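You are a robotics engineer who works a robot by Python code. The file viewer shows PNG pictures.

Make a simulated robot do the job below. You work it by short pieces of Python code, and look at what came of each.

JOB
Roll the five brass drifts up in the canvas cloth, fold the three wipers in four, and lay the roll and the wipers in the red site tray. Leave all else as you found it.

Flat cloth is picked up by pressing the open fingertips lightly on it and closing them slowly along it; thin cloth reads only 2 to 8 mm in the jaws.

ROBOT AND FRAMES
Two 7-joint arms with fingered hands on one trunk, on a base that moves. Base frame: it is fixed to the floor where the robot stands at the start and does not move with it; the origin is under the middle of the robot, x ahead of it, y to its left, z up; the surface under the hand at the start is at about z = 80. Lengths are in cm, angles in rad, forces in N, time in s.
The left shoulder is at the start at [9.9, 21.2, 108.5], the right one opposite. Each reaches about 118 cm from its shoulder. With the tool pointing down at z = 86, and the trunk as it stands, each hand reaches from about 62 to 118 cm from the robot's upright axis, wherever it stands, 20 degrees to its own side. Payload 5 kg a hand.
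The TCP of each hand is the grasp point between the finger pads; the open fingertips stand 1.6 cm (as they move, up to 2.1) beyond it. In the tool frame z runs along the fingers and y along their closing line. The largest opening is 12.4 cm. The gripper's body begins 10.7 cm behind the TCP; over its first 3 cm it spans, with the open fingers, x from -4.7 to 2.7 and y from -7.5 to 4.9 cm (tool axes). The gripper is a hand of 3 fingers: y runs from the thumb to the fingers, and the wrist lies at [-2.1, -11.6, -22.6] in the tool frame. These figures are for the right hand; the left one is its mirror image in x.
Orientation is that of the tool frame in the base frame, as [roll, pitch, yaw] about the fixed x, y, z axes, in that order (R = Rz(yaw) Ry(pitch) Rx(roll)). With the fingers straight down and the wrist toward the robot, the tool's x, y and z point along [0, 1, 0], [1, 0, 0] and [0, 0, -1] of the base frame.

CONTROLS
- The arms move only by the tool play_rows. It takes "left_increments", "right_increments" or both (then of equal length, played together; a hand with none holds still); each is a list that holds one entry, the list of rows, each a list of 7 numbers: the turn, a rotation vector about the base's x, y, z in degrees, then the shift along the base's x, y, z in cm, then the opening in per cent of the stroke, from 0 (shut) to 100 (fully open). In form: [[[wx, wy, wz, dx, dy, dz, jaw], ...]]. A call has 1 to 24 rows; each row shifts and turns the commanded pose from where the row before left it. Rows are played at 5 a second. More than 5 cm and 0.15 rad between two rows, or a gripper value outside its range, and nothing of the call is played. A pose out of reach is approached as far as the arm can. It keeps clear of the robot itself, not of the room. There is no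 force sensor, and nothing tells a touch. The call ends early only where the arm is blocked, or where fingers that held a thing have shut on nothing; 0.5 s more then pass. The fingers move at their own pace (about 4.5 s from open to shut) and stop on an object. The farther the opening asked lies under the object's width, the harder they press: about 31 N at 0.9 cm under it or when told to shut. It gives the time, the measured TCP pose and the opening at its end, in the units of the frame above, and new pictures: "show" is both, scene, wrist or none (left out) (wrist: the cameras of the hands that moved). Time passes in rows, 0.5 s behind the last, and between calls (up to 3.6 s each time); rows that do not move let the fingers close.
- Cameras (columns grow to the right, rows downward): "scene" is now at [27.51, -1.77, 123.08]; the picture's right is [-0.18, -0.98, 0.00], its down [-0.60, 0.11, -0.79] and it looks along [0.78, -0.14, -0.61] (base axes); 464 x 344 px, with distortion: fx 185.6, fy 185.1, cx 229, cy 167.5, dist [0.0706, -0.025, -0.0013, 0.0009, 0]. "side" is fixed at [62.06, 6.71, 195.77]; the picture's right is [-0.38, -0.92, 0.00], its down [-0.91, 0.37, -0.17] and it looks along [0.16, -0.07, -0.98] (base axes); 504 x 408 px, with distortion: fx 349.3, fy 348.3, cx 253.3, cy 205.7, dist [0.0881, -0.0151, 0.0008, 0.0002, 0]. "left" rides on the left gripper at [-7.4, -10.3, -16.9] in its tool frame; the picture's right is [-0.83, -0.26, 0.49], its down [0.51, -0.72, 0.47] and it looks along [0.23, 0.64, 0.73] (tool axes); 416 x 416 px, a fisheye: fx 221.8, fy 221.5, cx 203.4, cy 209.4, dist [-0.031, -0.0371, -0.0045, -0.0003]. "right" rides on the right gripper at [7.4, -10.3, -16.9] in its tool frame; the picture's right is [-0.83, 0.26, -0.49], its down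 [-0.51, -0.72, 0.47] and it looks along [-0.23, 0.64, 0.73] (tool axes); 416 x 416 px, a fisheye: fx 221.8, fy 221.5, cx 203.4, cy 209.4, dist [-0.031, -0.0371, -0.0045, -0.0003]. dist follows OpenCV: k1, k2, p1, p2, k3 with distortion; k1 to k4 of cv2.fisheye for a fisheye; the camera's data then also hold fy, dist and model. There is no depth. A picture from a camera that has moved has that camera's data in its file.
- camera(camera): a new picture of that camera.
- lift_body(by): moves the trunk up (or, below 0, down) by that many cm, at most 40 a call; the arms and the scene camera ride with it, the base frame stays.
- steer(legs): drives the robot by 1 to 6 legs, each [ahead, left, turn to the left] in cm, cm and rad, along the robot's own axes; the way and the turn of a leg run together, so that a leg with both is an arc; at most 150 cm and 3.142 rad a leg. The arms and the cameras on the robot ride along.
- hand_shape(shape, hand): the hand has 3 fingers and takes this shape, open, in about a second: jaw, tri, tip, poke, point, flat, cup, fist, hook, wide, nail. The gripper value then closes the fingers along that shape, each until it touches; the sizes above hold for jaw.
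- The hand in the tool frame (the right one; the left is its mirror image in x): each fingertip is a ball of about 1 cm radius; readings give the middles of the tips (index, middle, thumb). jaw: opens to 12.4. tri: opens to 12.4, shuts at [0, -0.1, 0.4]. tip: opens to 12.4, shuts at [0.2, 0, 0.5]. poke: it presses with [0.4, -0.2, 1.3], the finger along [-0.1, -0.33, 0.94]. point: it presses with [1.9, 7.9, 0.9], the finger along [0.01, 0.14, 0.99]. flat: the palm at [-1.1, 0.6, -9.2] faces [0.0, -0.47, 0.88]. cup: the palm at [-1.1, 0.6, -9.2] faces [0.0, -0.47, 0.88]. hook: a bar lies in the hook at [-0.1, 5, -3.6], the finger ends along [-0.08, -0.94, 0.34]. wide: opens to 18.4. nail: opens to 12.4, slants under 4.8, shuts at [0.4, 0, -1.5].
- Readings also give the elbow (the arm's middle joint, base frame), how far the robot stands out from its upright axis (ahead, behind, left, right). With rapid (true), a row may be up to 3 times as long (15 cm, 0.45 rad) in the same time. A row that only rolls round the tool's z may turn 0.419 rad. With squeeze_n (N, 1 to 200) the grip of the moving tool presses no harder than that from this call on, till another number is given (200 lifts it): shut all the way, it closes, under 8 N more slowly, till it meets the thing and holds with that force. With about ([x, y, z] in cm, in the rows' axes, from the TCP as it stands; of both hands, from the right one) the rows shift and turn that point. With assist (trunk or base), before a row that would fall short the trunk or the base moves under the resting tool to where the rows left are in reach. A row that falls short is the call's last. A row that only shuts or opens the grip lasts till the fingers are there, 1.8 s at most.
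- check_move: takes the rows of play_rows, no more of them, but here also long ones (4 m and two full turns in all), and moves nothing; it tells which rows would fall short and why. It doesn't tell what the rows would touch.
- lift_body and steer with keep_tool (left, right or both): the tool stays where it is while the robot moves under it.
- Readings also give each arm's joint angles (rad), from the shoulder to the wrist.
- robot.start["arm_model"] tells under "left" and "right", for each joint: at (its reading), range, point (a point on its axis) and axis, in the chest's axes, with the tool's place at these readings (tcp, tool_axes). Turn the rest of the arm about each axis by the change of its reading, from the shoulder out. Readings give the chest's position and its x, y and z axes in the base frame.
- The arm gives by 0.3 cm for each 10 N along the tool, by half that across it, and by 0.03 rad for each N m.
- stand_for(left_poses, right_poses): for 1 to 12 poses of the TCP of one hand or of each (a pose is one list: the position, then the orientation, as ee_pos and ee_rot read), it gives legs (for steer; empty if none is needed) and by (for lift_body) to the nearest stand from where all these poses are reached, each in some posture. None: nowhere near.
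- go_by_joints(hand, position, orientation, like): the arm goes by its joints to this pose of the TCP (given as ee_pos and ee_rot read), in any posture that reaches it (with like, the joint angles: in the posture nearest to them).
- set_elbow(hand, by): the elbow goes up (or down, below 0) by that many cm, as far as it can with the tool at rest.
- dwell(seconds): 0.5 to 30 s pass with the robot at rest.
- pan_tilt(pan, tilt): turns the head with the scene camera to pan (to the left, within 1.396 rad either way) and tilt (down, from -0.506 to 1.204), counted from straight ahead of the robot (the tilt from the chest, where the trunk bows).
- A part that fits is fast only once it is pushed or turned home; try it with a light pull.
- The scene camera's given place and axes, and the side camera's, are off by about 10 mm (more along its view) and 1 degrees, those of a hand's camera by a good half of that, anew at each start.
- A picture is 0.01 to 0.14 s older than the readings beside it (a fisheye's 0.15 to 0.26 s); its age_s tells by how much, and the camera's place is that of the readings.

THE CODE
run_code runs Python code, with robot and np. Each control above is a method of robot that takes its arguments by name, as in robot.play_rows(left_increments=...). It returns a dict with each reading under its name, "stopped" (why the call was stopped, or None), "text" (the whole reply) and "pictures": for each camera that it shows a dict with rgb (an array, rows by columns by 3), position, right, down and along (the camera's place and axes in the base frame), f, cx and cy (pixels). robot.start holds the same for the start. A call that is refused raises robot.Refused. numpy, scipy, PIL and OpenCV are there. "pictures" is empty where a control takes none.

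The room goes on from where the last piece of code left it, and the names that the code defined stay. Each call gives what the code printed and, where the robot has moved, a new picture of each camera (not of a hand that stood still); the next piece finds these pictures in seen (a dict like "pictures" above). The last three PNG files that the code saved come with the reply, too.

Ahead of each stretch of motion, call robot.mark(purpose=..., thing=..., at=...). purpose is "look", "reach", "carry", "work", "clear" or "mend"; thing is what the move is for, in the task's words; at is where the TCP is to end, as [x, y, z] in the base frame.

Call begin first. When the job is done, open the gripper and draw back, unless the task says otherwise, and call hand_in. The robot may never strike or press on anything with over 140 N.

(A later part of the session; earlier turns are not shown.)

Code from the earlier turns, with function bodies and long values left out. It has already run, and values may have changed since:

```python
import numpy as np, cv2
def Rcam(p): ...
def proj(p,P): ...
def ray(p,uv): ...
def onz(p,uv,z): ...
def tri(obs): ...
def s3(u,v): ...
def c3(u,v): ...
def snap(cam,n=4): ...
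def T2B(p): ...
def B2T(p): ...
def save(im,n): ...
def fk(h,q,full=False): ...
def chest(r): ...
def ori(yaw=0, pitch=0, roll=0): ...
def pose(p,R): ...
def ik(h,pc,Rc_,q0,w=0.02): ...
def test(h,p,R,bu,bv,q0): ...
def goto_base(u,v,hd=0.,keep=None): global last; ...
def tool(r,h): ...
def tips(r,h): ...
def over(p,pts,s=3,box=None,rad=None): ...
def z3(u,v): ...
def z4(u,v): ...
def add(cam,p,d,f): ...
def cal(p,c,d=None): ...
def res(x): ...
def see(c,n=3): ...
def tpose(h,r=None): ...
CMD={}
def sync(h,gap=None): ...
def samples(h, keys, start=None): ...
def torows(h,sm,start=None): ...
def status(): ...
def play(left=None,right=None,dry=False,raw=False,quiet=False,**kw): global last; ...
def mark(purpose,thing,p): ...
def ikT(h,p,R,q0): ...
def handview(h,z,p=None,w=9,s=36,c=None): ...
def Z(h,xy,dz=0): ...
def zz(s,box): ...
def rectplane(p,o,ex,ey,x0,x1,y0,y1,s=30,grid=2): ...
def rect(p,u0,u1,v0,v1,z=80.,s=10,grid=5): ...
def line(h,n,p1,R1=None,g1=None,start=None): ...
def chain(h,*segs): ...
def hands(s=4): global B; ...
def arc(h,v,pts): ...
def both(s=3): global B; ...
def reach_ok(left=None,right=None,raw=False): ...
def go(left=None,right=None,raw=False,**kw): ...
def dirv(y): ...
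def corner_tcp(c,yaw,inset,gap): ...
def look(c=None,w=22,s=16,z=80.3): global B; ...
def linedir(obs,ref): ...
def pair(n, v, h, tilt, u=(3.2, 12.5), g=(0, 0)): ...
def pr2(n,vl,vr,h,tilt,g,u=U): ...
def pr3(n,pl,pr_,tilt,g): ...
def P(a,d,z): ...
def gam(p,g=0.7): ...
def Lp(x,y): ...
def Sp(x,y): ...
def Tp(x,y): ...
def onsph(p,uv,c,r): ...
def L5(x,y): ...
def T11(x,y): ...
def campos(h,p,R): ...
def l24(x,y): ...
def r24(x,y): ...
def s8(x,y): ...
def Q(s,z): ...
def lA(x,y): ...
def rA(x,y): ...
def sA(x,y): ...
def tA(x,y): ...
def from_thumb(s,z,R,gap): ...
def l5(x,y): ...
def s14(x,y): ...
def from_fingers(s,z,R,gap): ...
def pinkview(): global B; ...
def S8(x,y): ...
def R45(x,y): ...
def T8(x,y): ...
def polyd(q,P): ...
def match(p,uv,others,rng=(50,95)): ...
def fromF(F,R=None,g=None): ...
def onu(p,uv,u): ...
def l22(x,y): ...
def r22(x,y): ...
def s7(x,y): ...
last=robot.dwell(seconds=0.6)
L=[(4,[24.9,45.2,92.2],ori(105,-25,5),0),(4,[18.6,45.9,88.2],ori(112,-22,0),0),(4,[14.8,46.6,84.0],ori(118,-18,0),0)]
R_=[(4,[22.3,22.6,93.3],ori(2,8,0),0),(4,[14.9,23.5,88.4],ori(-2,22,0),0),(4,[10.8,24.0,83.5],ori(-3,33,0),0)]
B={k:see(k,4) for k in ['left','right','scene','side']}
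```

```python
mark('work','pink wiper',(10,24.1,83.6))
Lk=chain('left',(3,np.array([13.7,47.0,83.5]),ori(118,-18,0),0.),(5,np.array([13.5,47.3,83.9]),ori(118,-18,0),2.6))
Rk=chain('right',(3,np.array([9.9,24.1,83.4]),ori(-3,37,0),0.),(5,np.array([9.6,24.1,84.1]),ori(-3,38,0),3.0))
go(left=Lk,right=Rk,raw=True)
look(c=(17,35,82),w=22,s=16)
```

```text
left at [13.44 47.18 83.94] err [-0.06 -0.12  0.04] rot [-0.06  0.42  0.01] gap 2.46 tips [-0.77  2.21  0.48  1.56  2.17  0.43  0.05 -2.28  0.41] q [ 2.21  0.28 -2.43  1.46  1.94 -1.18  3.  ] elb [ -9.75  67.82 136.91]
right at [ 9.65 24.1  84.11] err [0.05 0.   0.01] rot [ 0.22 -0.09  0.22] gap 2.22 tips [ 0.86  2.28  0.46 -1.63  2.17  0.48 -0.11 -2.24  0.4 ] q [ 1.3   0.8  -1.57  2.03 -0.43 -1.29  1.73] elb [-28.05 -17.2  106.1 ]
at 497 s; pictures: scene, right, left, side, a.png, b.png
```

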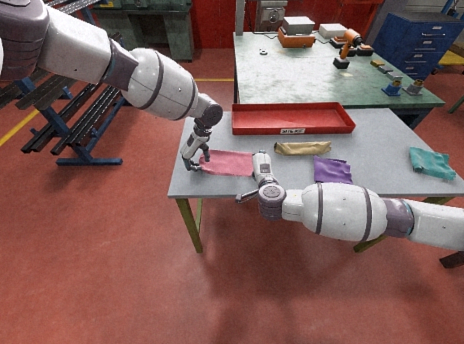

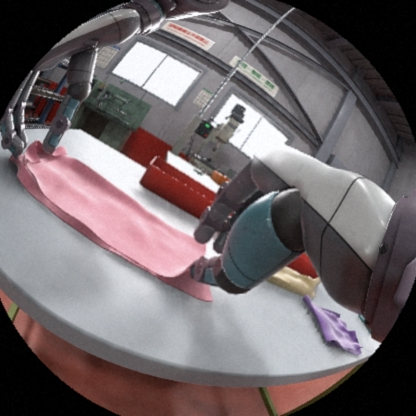

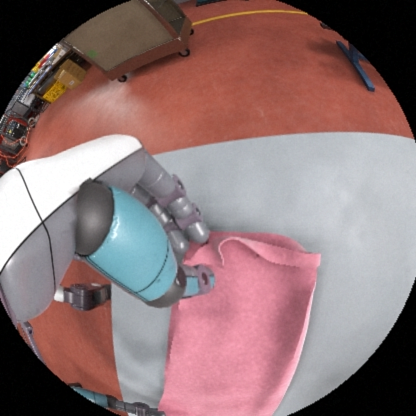

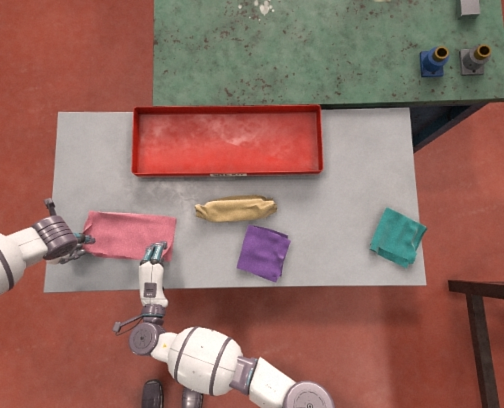

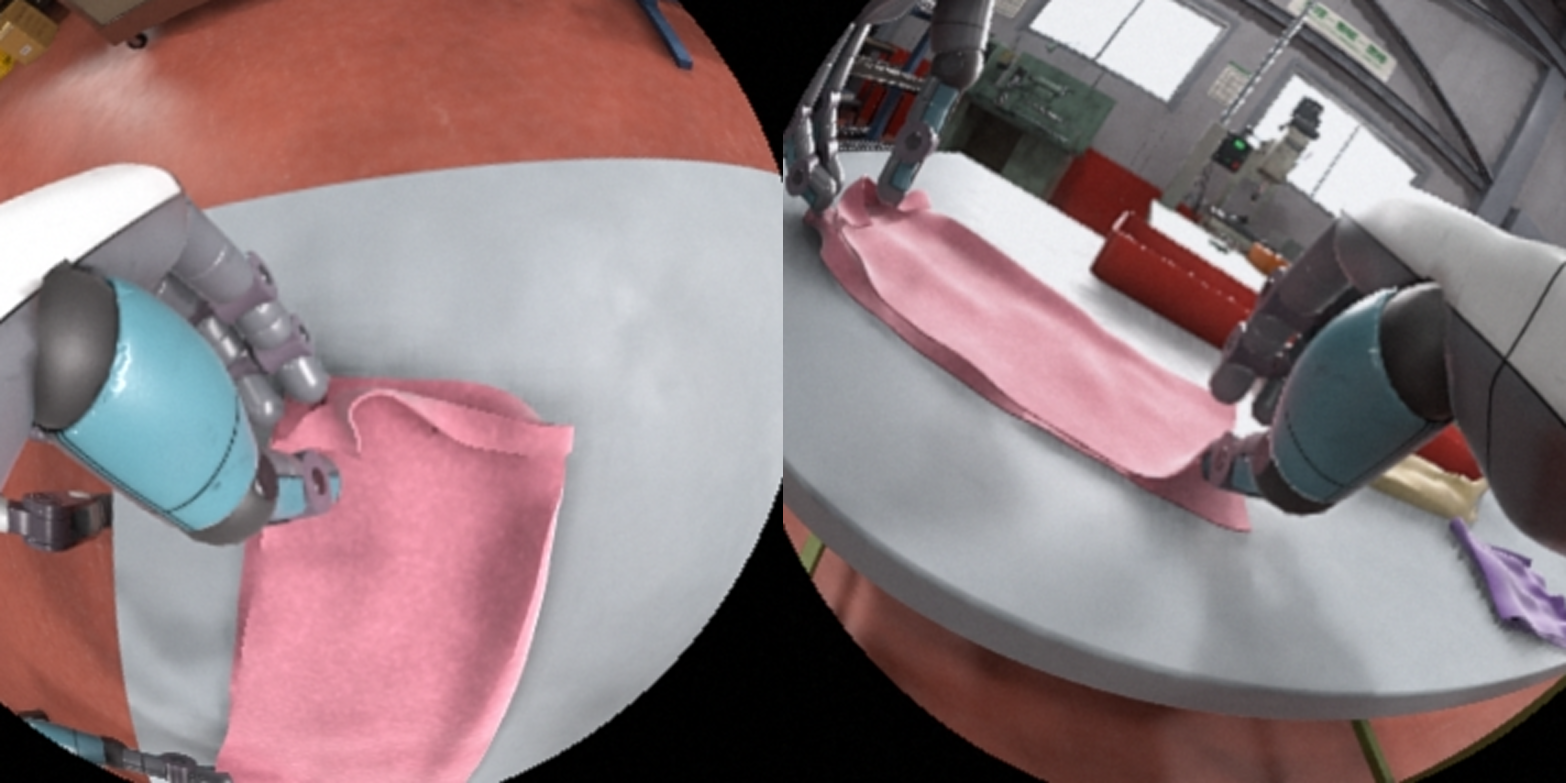

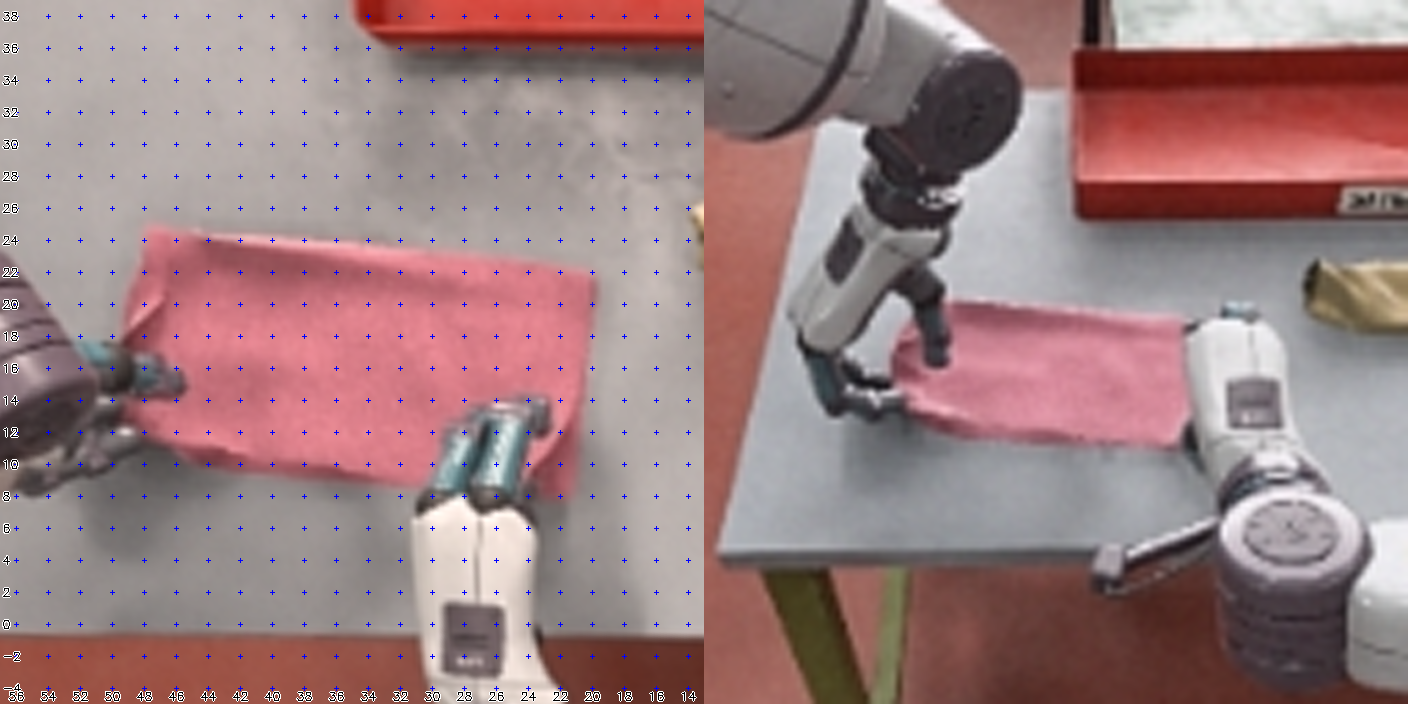

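```python
a=over(B['left'],[],6,(170,200,340,320)); b=over(B['right'],[],8,(5,120,95,210))
save(np.hstack([a,b]),'a.png')
print(B2T(tips(last,'left')).round(1),B2T(tips(last,'right')).round(1))
save(handview('left',80.8,B['left'],w=10,s=36,c=(18,46)),'b.png')
```

```text
[[13.2 49.3 82.8]
 [11.1 48.2 82.9]
 [14.5 45.1 84.2]] [[11.8 24.9 85.2]
 [11.6 22.4 85.1]
 [ 8.1 24.1 82.4]]
at 497 s; pictures: a.png, b.png
```

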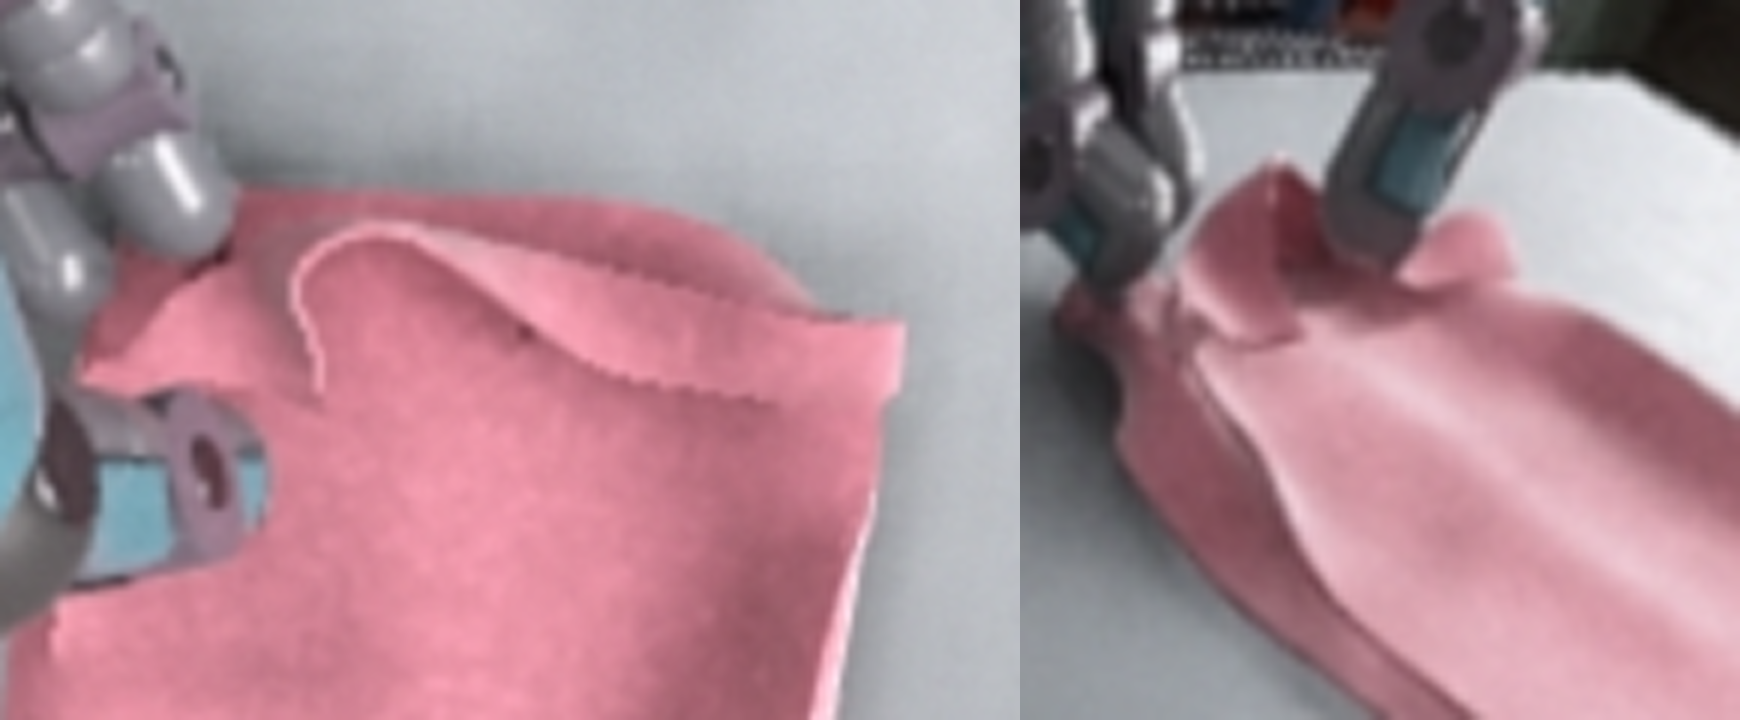

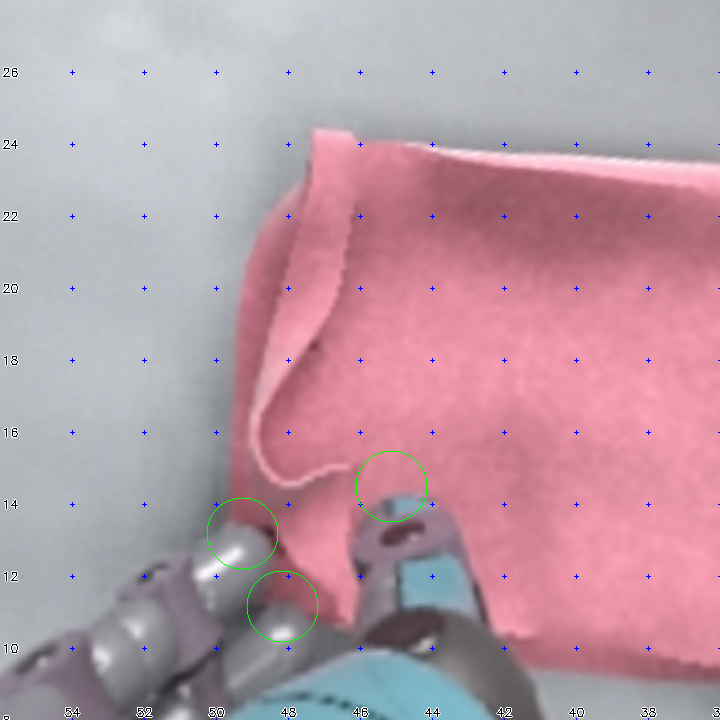

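```python
def tcp_for_thumb(th,R,gap): return np.array(th,float)-R@np.array([0,-(gap/2+1.0),0.4])
def tcp_for_fing(f,R,gap,h):
    sx=-0.37 if h=='right' else 0.37
    return np.array(f,float)-R@np.array([sx,(gap/2+1.0),0.47])
R1=ori(108,8,0)
a=tcp_for_thumb((16.0,44.5,82.35),R1,5.0); b=tcp_for_thumb((15.0,48.3,82.3),R1,5.0); c=tcp_for_thumb((14.0,51.5,82.5),R1,5.0)
Lk=chain('left',(6,a,R1,5.0),(5,b,R1,5.0),(3,c,R1,5.0),(4,c+np.array([-1,1,8.]),ori(95,5,0),5.0))
Rk=chain('right',(5,np.array([5.5,24.1,84.3]),ori(-3,38,0),3.2),(6,np.array([3.5,22,93]),ori(5,28,0),4.6))
mark('clear','pink wiper',c+np.array([-1,1,8.]))
go(left=Lk,right=Rk,raw=True)
look(c=(17,35,82),w=22,s=16)
```

```text
left at [11.93 55.62 91.35] err [-0.01 -0.12 -0.03] rot [0.02 0.   0.14] gap 4.91 tips [-0.81  3.48  0.48  1.66  3.56  0.53  0.05 -3.65  0.36] q [ 2.18  0.41 -2.22  1.57  1.5  -1.69  2.77] elb [-11.02  73.08 135.48]
right at [ 3.51 22.07 92.97] err [ 0.01  0.07 -0.03] rot [ 0.02 -0.22  0.02] gap 4.55 tips [ 0.9   3.2   0.51 -1.56  3.24  0.48 -0.01 -3.3   0.29] q [ 1.45  0.99 -1.54  2.3  -0.07 -1.22  1.53] elb [-30.88 -23.44 114.01]
at 501 s; pictures: scene, right, left, side, a.png, b.png
```

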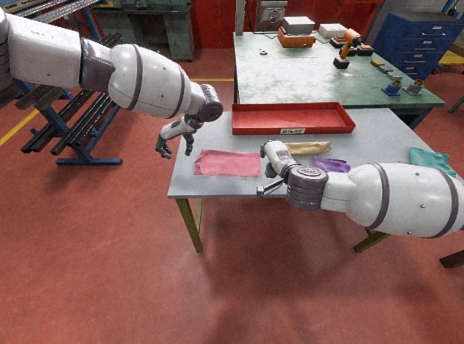

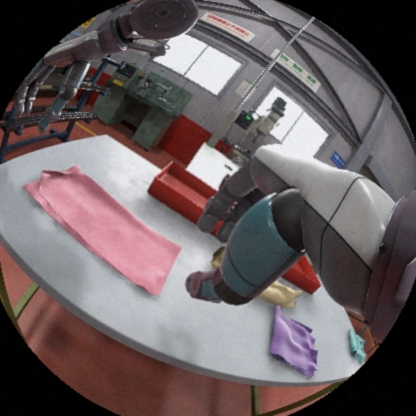

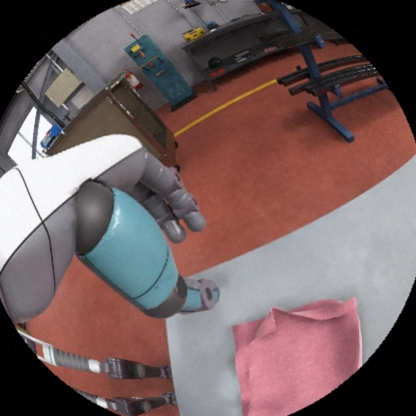

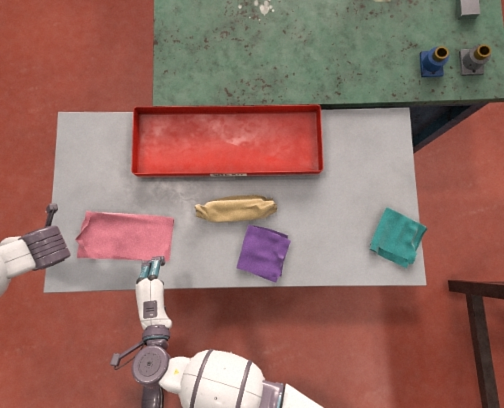

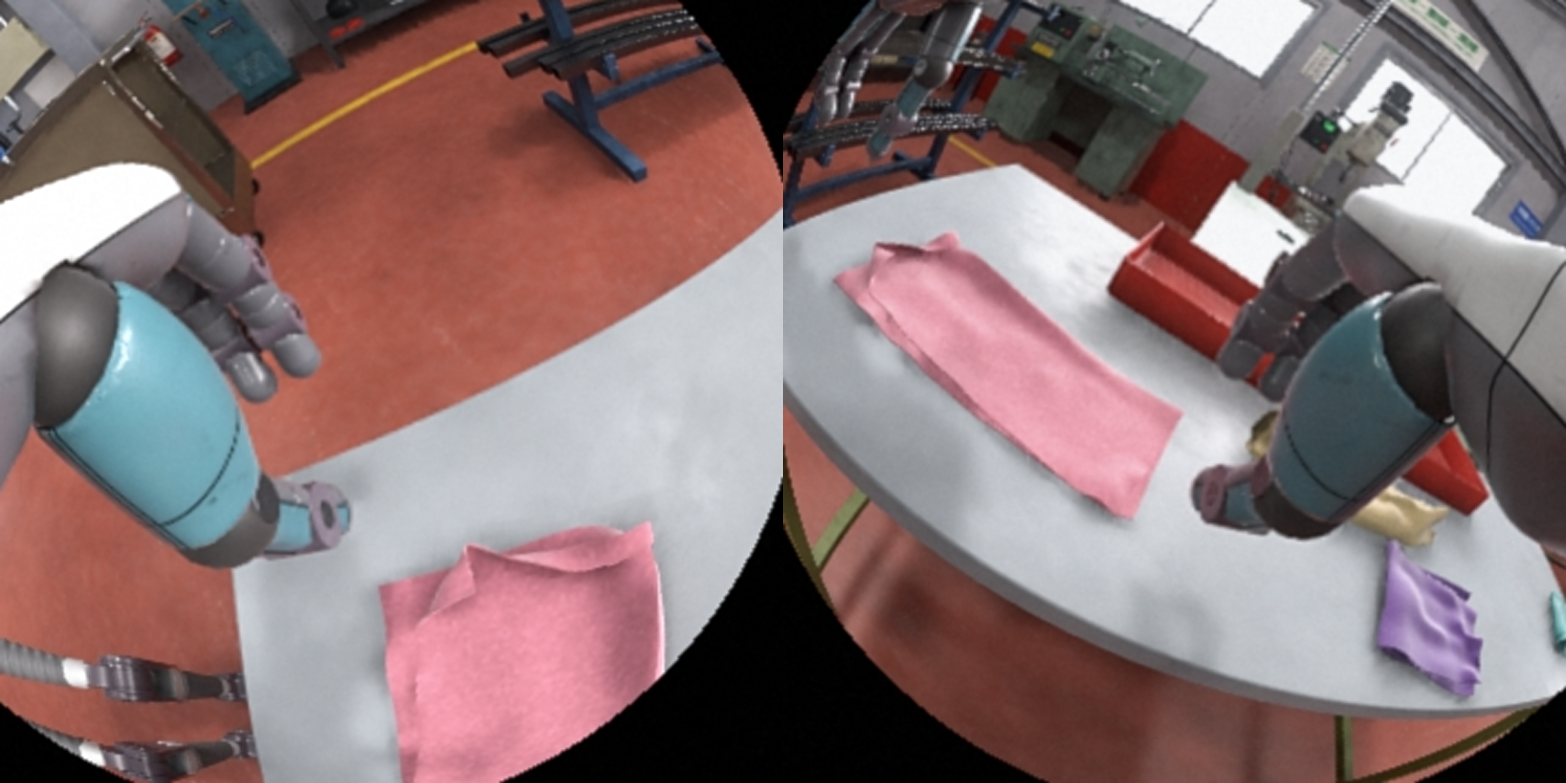

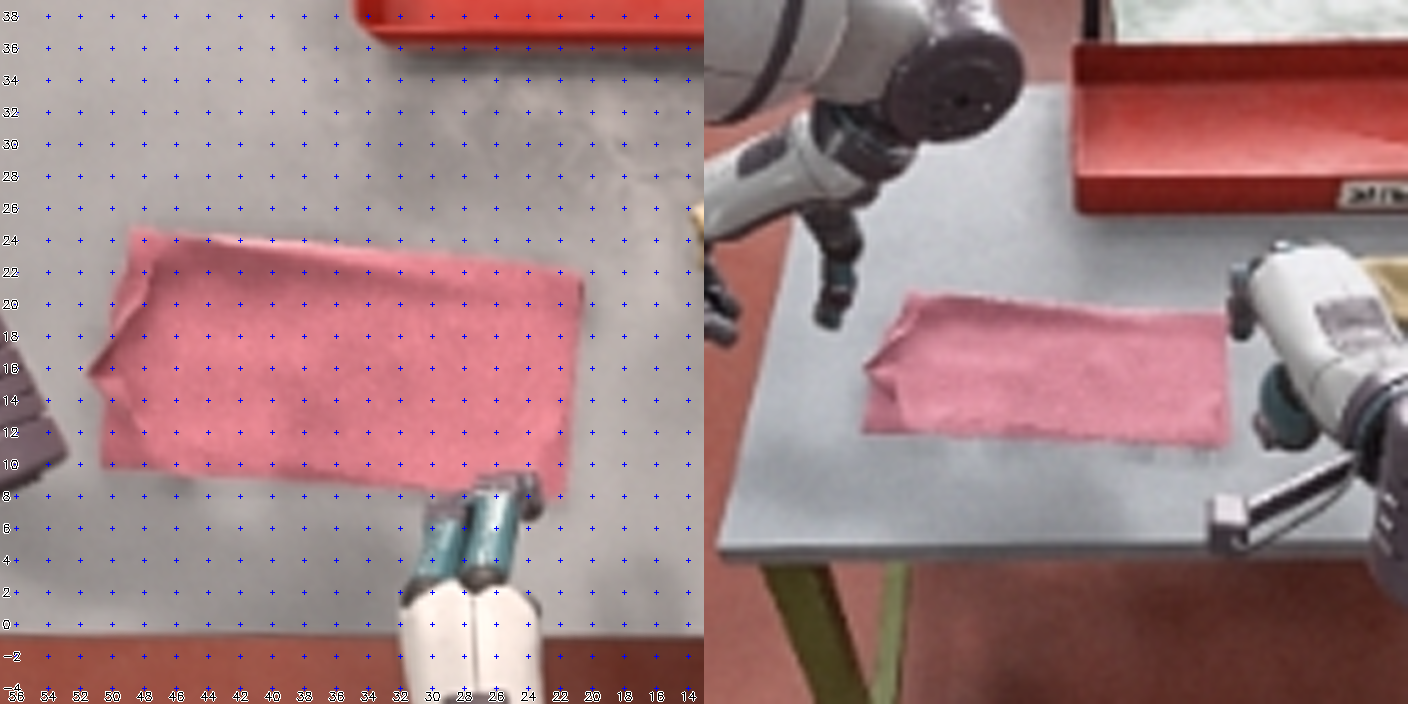

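```python
B={k:see(k,5) for k in ['left','right','side','scene']}
a=rect(B['left'],6,28,38,56,z=80.6,s=32,grid=2); b=rect(B['right'],6,28,38,56,z=80.6,s=32,grid=2); c=rect(B['side'],6,28,38,56,z=80.6,s=32,grid=2)
save(np.hstack([a,b,c]),'a.png')
a=rect(B['right'],3,27,14,32,z=80.3,s=30,grid=2); c=rect(B['side'],3,27,14,32,z=80.3,s=30,grid=2)
save(np.hstack([a,c]),'b.png')
save(np.hstack([over(B['left'],[],6,(225,280,370,400)),over(B['right'],[],8,(15,150,105,240))]),'c.png')
```

```text
at 501 s; pictures: a.png, b.png, c.png
```

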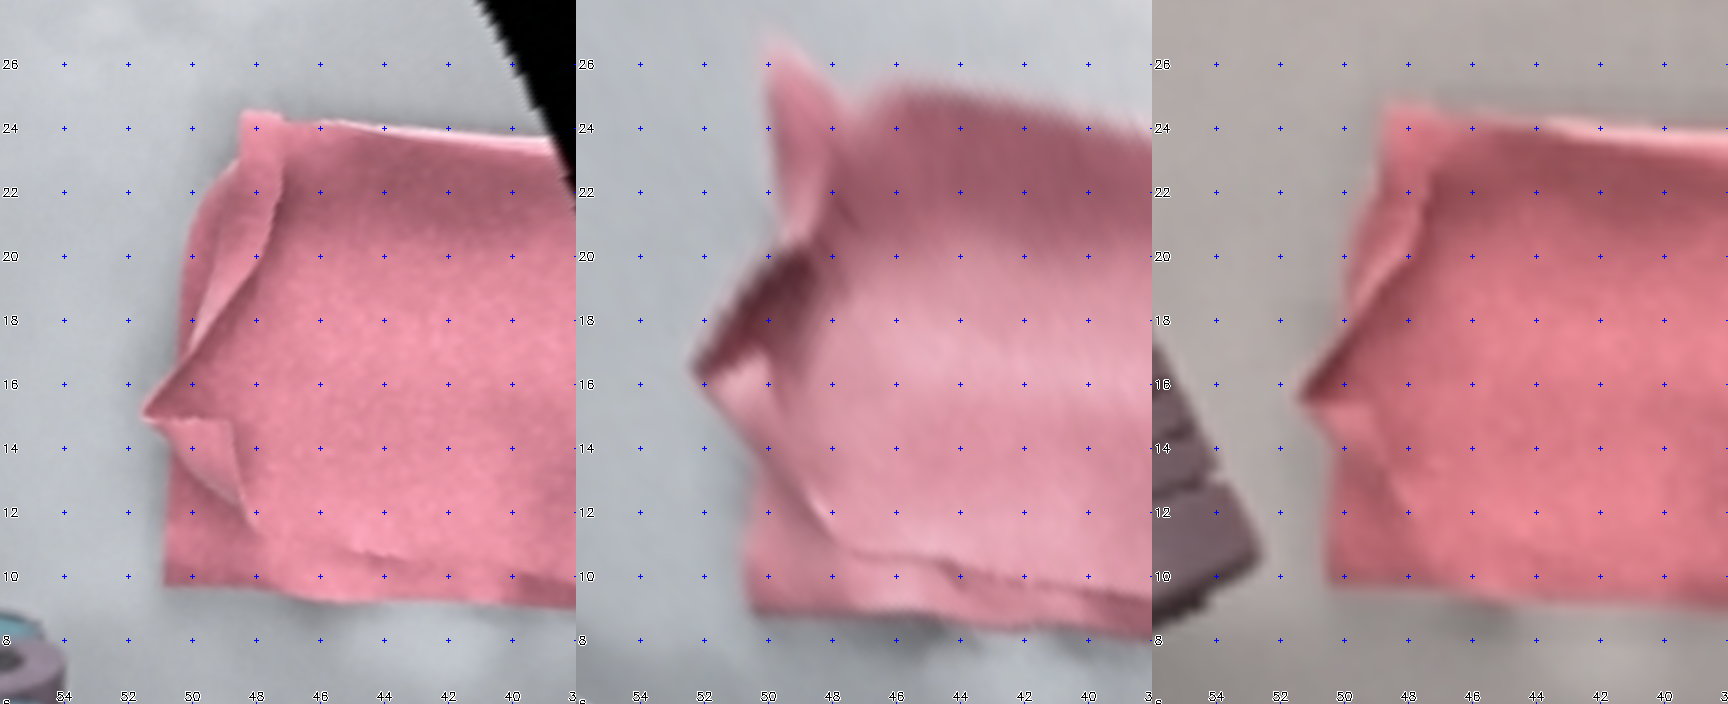

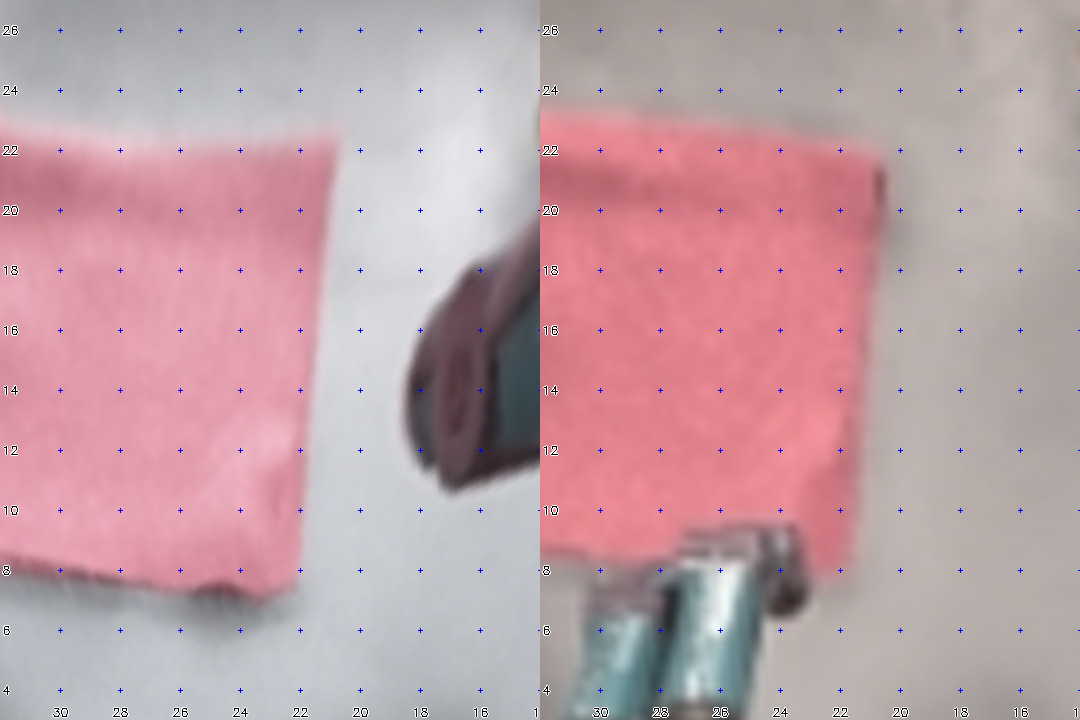

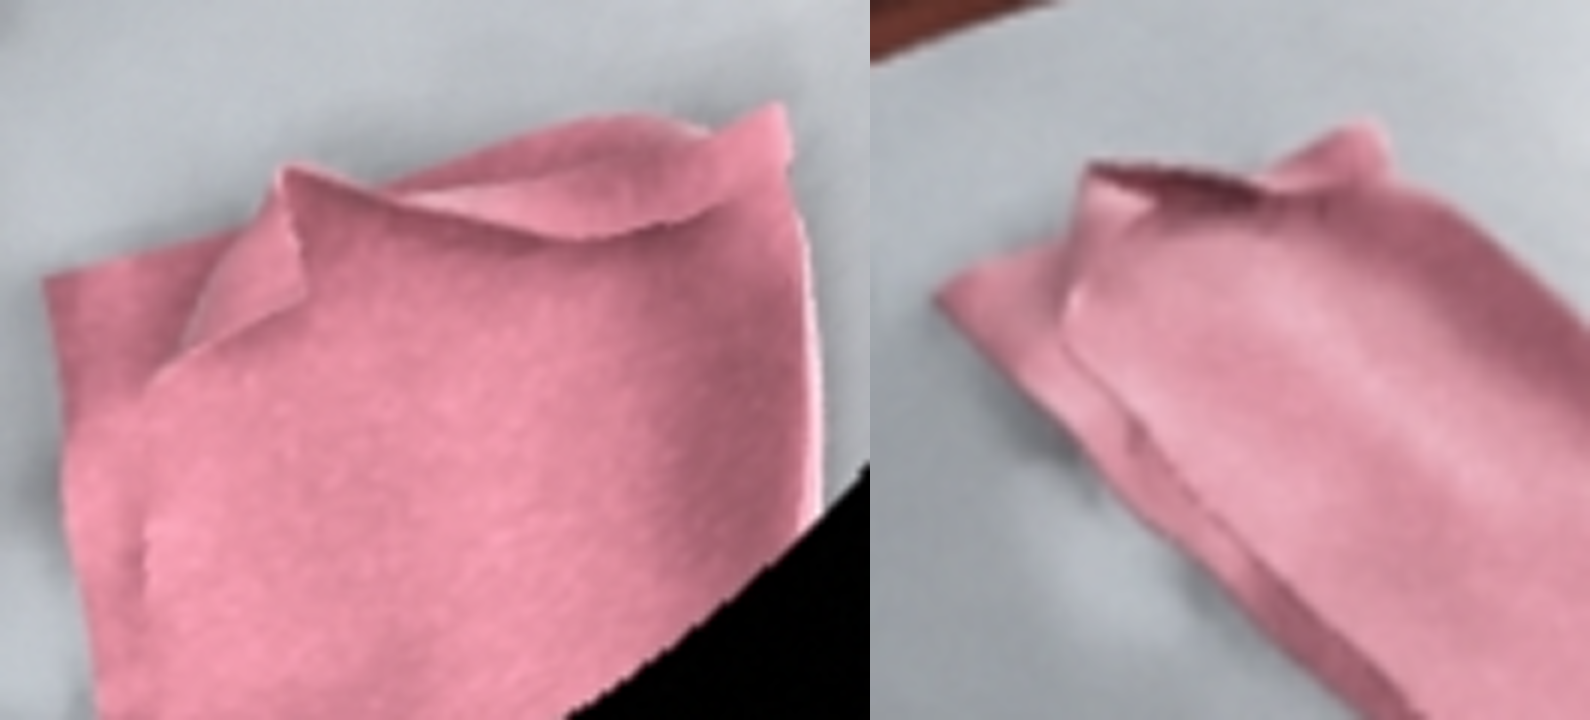

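```python
Rs=ori(-46,-3,0)
s0=tcp_for_thumb((16.1,47.3,81.8),Rs,0.2); print(s0)
e=np.array([0.078,0.997,0]); ac=np.array([0.997,-0.078,0])
RR=ori(85.5,0,0); RL=ori(-94.5,2.5,0)
edge_far=np.array([19.4,20.9,0]); edge_near=np.array([10.2,21.8,0])
gap0=4.7
# outside tip centre 0.7 cm off the edge
pR=edge_far+e*(gap0/2+1-0.7); pL=edge_near+e*(gap0/2+1-0.7)
print(pR,pL)
Lk=[(22,s0+np.array([0,0,2.5]),Rs,0.2)]
Rk=[(22,pR+np.array([0,0,87.]),RR,gap0)]
print(reach_ok(left=Lk,right=Rk))
play(left=Lk,right=Rk,dry=True);
```

```text
[16.88 46.49 82.14]
[19.61 23.54  0.  ] [10.41 24.44  0.  ]
True
left 22 rows, max step 0.73 0.112
right 22 rows, max step 1.01 0.067
every row is in reach
left fingertips at the last pose, as now bent (base frame): [[91.6, 47.7, 84.0], [93.9, 48.6, 84.0], [89.7, 54.6, 84.5]]
right fingertips at the last pose, as now bent (base frame): [[85.9, 32.2, 86.5], [88.2, 31.1, 86.6], [83.9, 25.8, 86.7]]
at 501 s; pictures: scene, side
```

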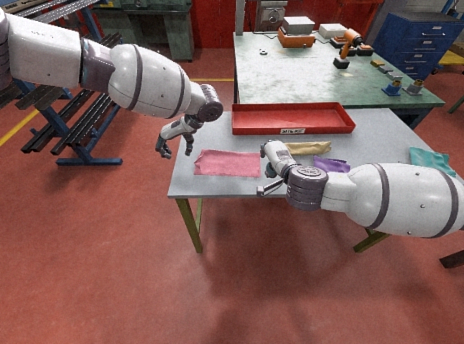

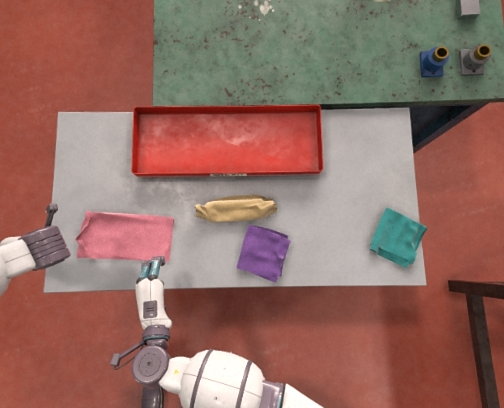

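```python
mark('reach','pink wiper',s0)
go(left=Lk,right=Rk)
B={k:see(k) for k in ['left','right']}
save(np.hstack([handview('left',80.6,B['left']),handview('right',80.4,B['right'])]),'a.png')
```

```text
left at [16.8  46.42 84.66] err [-0.08 -0.07  0.02] rot [-0.16 -0.15 -0.15] gap 0.0 tips [-0.91  0.7   0.44  1.56  0.47  0.59  0.   -0.72  0.28] q [ 2.03  0.65 -2.12  1.57  1.5  -0.47  0.18] elb [-15.75  83.48 129.09]
right at [19.62 23.56 87.04] err [0.02 0.02 0.04] rot [ 0.2  -0.13 -0.1 ] gap 4.69 tips [ 0.89  3.33  0.5  -1.65  3.27  0.53 -0.01 -3.3   0.29] q [ 1.84  0.61 -1.78  1.23  2.19 -0.91 -1.16] elb [-15.38 -10.09 122.71]
at 507 s; pictures: scene, right, left, side, a.png
```

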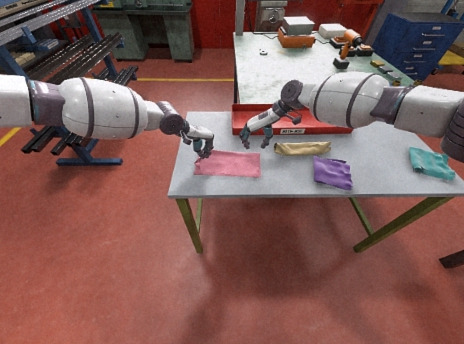

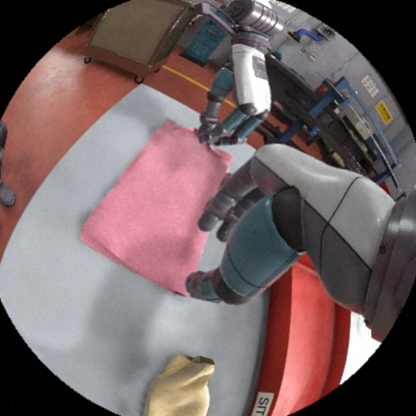

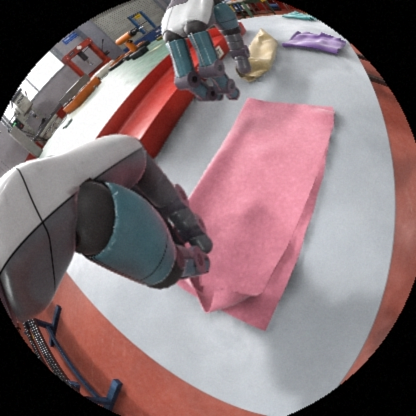

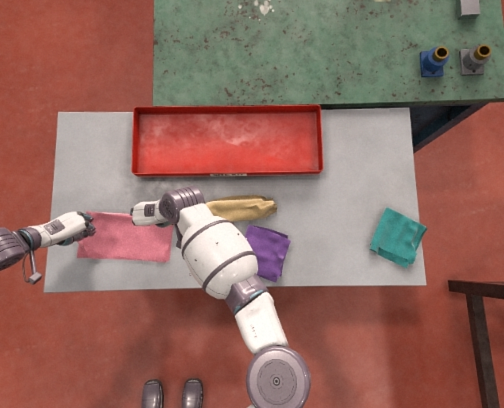

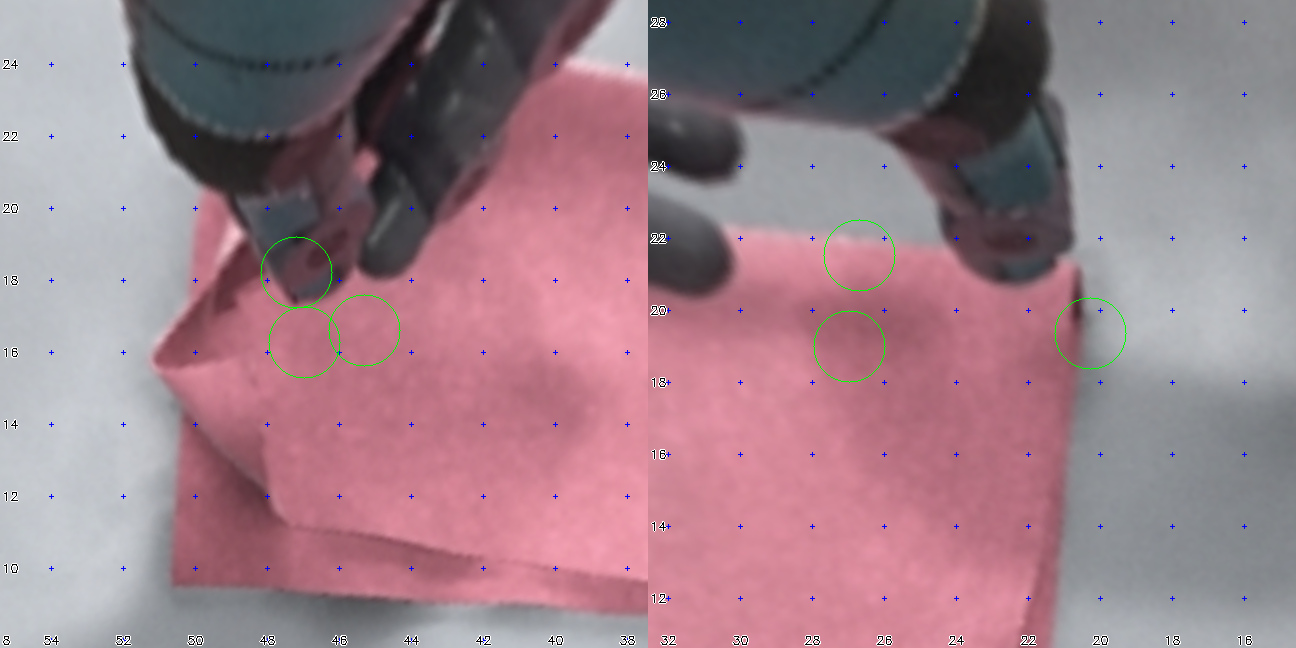

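```python
d=np.array([-0.695,0.719,0])
s1=np.array([16.8,46.3,82.1])
mark('work','pink wiper',s1+d*3.5)
Lk=chain('left',(4,s1,Rs,0.2),(14,s1+d*3.5+np.array([0,0,0.1]),Rs,7.2),(1,None,None,None))
go(left=Lk,raw=True)
B={k:see(k) for k in ['left','right']}
save(np.hstack([handview('left',80.6,B['left']),over(B['right'],[],7.2,(160,90,250,180))]),'a.png')
```

```text
left at [14.28 48.69 82.17] err [-0.08 -0.12 -0.03] rot [-0.16 -0.15 -0.15] gap 6.89 tips [-0.83  4.48  0.49  1.6   4.5   0.5   0.01 -4.52  0.37] q [ 2.02  0.7  -2.15  1.63  1.42 -0.43  0.24] elb [-17.13  85.62 128.22]
right at [19.64 23.55 87.01] err [0.03 0.01 0.01] rot [ 0.21 -0.02 -0.1 ] gap 4.69 tips [ 0.89  3.33  0.5  -1.65  3.27  0.53 -0.01 -3.3   0.29] q [ 1.85  0.61 -1.78  1.24  2.19 -0.91 -1.16] elb [-15.34 -10.19 122.6 ]
at 511 s; pictures: scene, left, side, a.png
```

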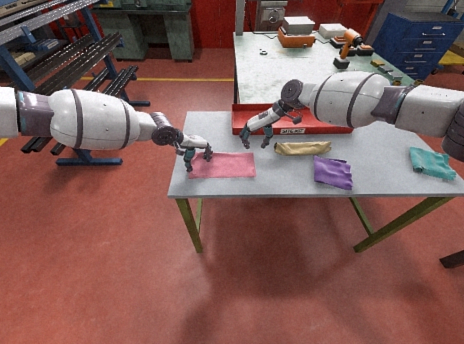

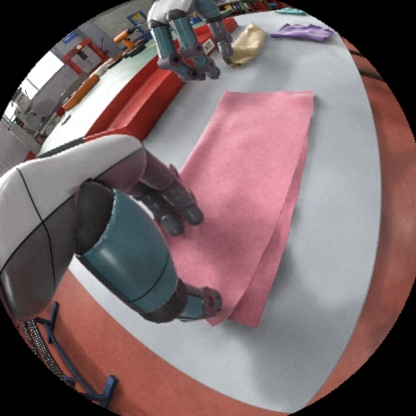

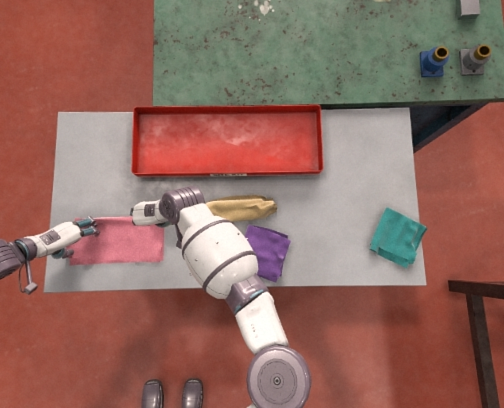

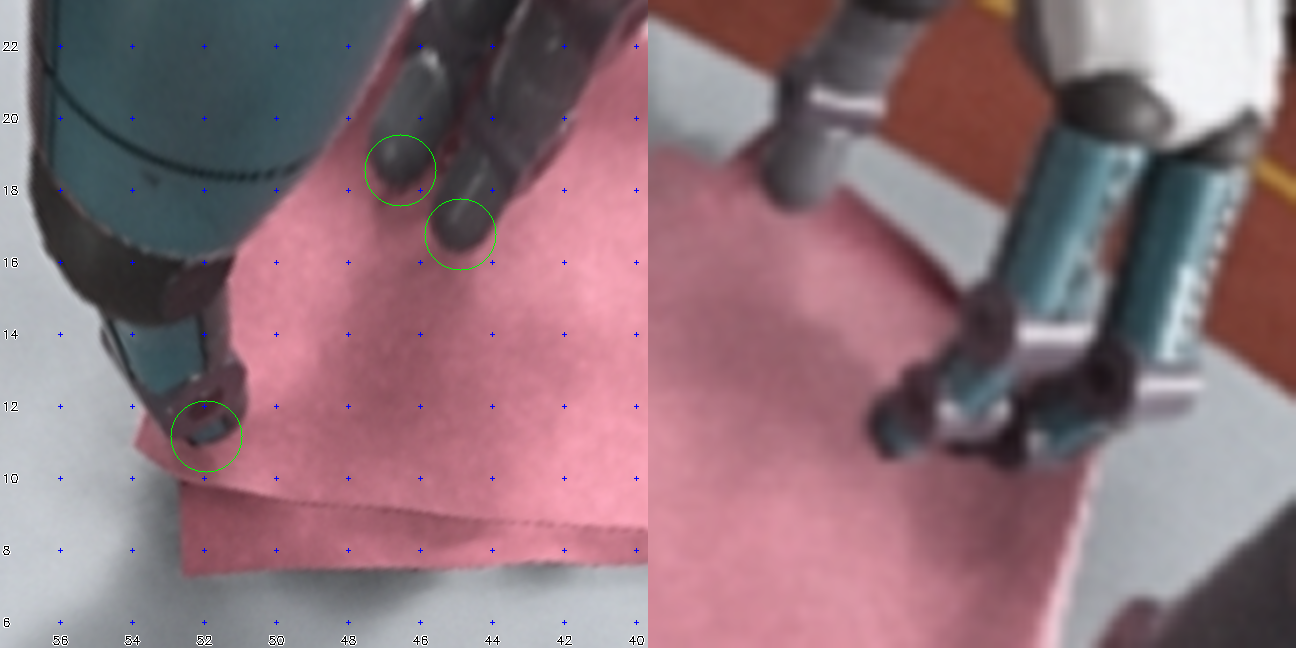

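```python
B={k:see(k,4) for k in ['left','right','side']}
save(np.hstack([rect(B['right'],2,26,16,34,z=80.3,s=30,grid=2),rect(B['left'],2,26,16,34,z=80.3,s=30,grid=2),rect(B['side'],2,26,16,34,z=80.3,s=30,grid=2)]),'a.png')
```

```text
at 511 s; pictures: a.png
```

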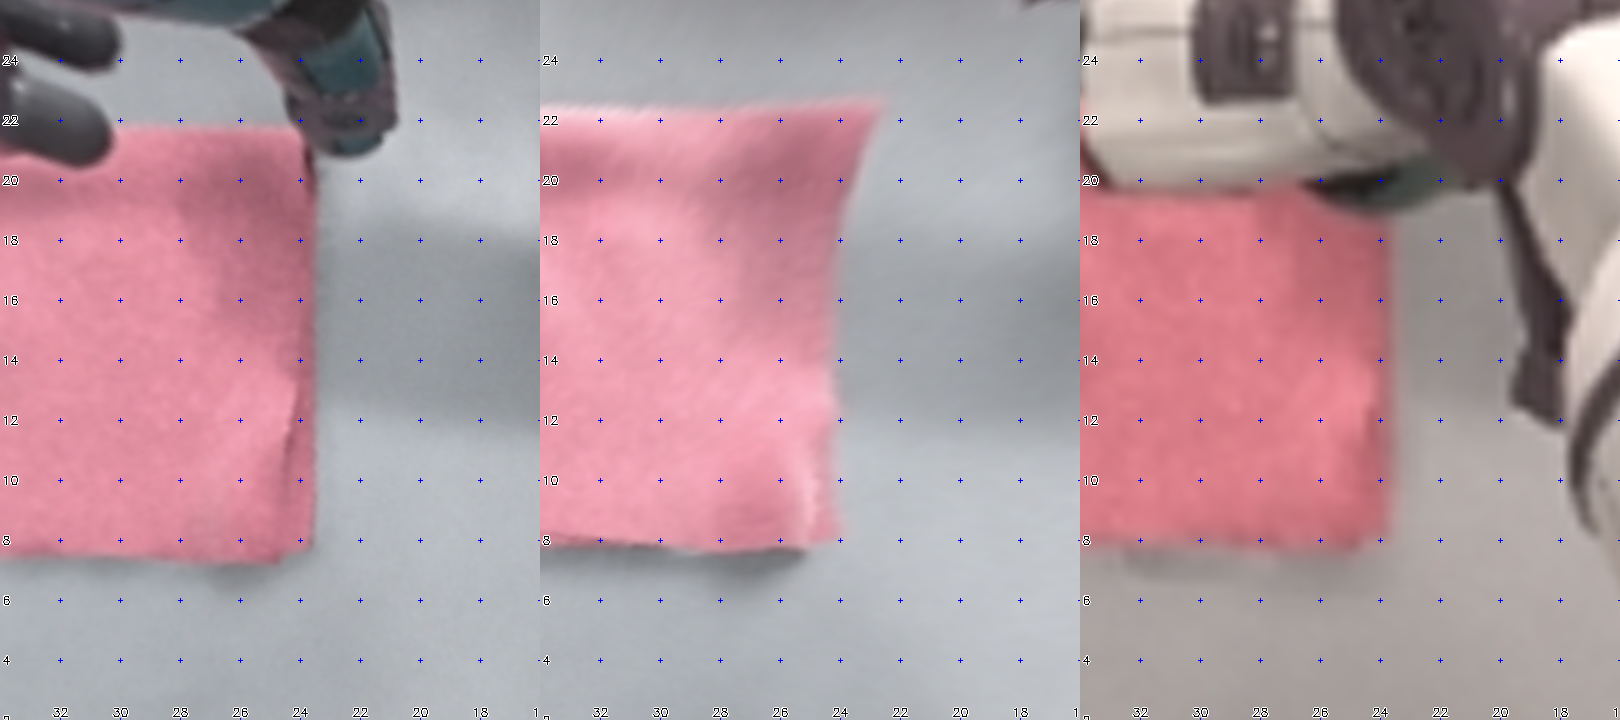

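```python
RR=ori(90,0,0); RL=ori(-90,2.5,0)
gR,gL=4.7,4.9
pR=np.array([19.2,23.5-0.7+gR/2+1,0]); pL=np.array([10.0,23.5-0.7+gL/2+1,0])
c0=CMD['left'][0]
Lk=[(4,c0+np.array([0,0,4.]),None,7.2),(9,np.array([10.2,31,87.5]),ori(-82,2,0),gL),(5,pL+np.array([0,0,84.3]),RL,gL)]
Rk=[(4,None,None,None),(14,pR+np.array([0,0,84.0]),RR,gR)]
mark('reach','pink wiper',pL+np.array([0,0,82]))
go(left=Lk,right=Rk)
B={k:see(k) for k in ['left','right','side']}
save(np.hstack([handview('left',80.3,B['left']),handview('right',80.3,B['right'])]),'a.png')
save(np.hstack([rect(B['right'],2,26,36,58,z=80.3,s=26,grid=2),rect(B['side'],2,26,36,58,z=80.3,s=26,grid=2)]),'b.png')
```

```text
left at [ 9.91 26.16 84.28] err [-0.09 -0.09 -0.02] rot [ 0.   -0.   -0.27] gap 4.77 tips [-0.87  3.47  0.53  1.61  3.42  0.48 -0.05 -3.5   0.46] q [ 1.82  0.43 -1.82  1.45  1.98 -0.69 -0.82] elb [-11.28  73.43 120.8 ]
right at [19.25 26.19 84.08] err [0.05 0.04 0.08] rot [ 0.21  0.11 -0.13] gap 4.69 tips [ 0.89  3.33  0.5  -1.65  3.27  0.53 -0.01 -3.3   0.29] q [ 1.8   0.55 -1.77  1.18  2.19 -0.94 -1.23] elb [-14.3   -7.62 120.5 ]
at 515 s; pictures: scene, right, left, side, a.png, b.png
```

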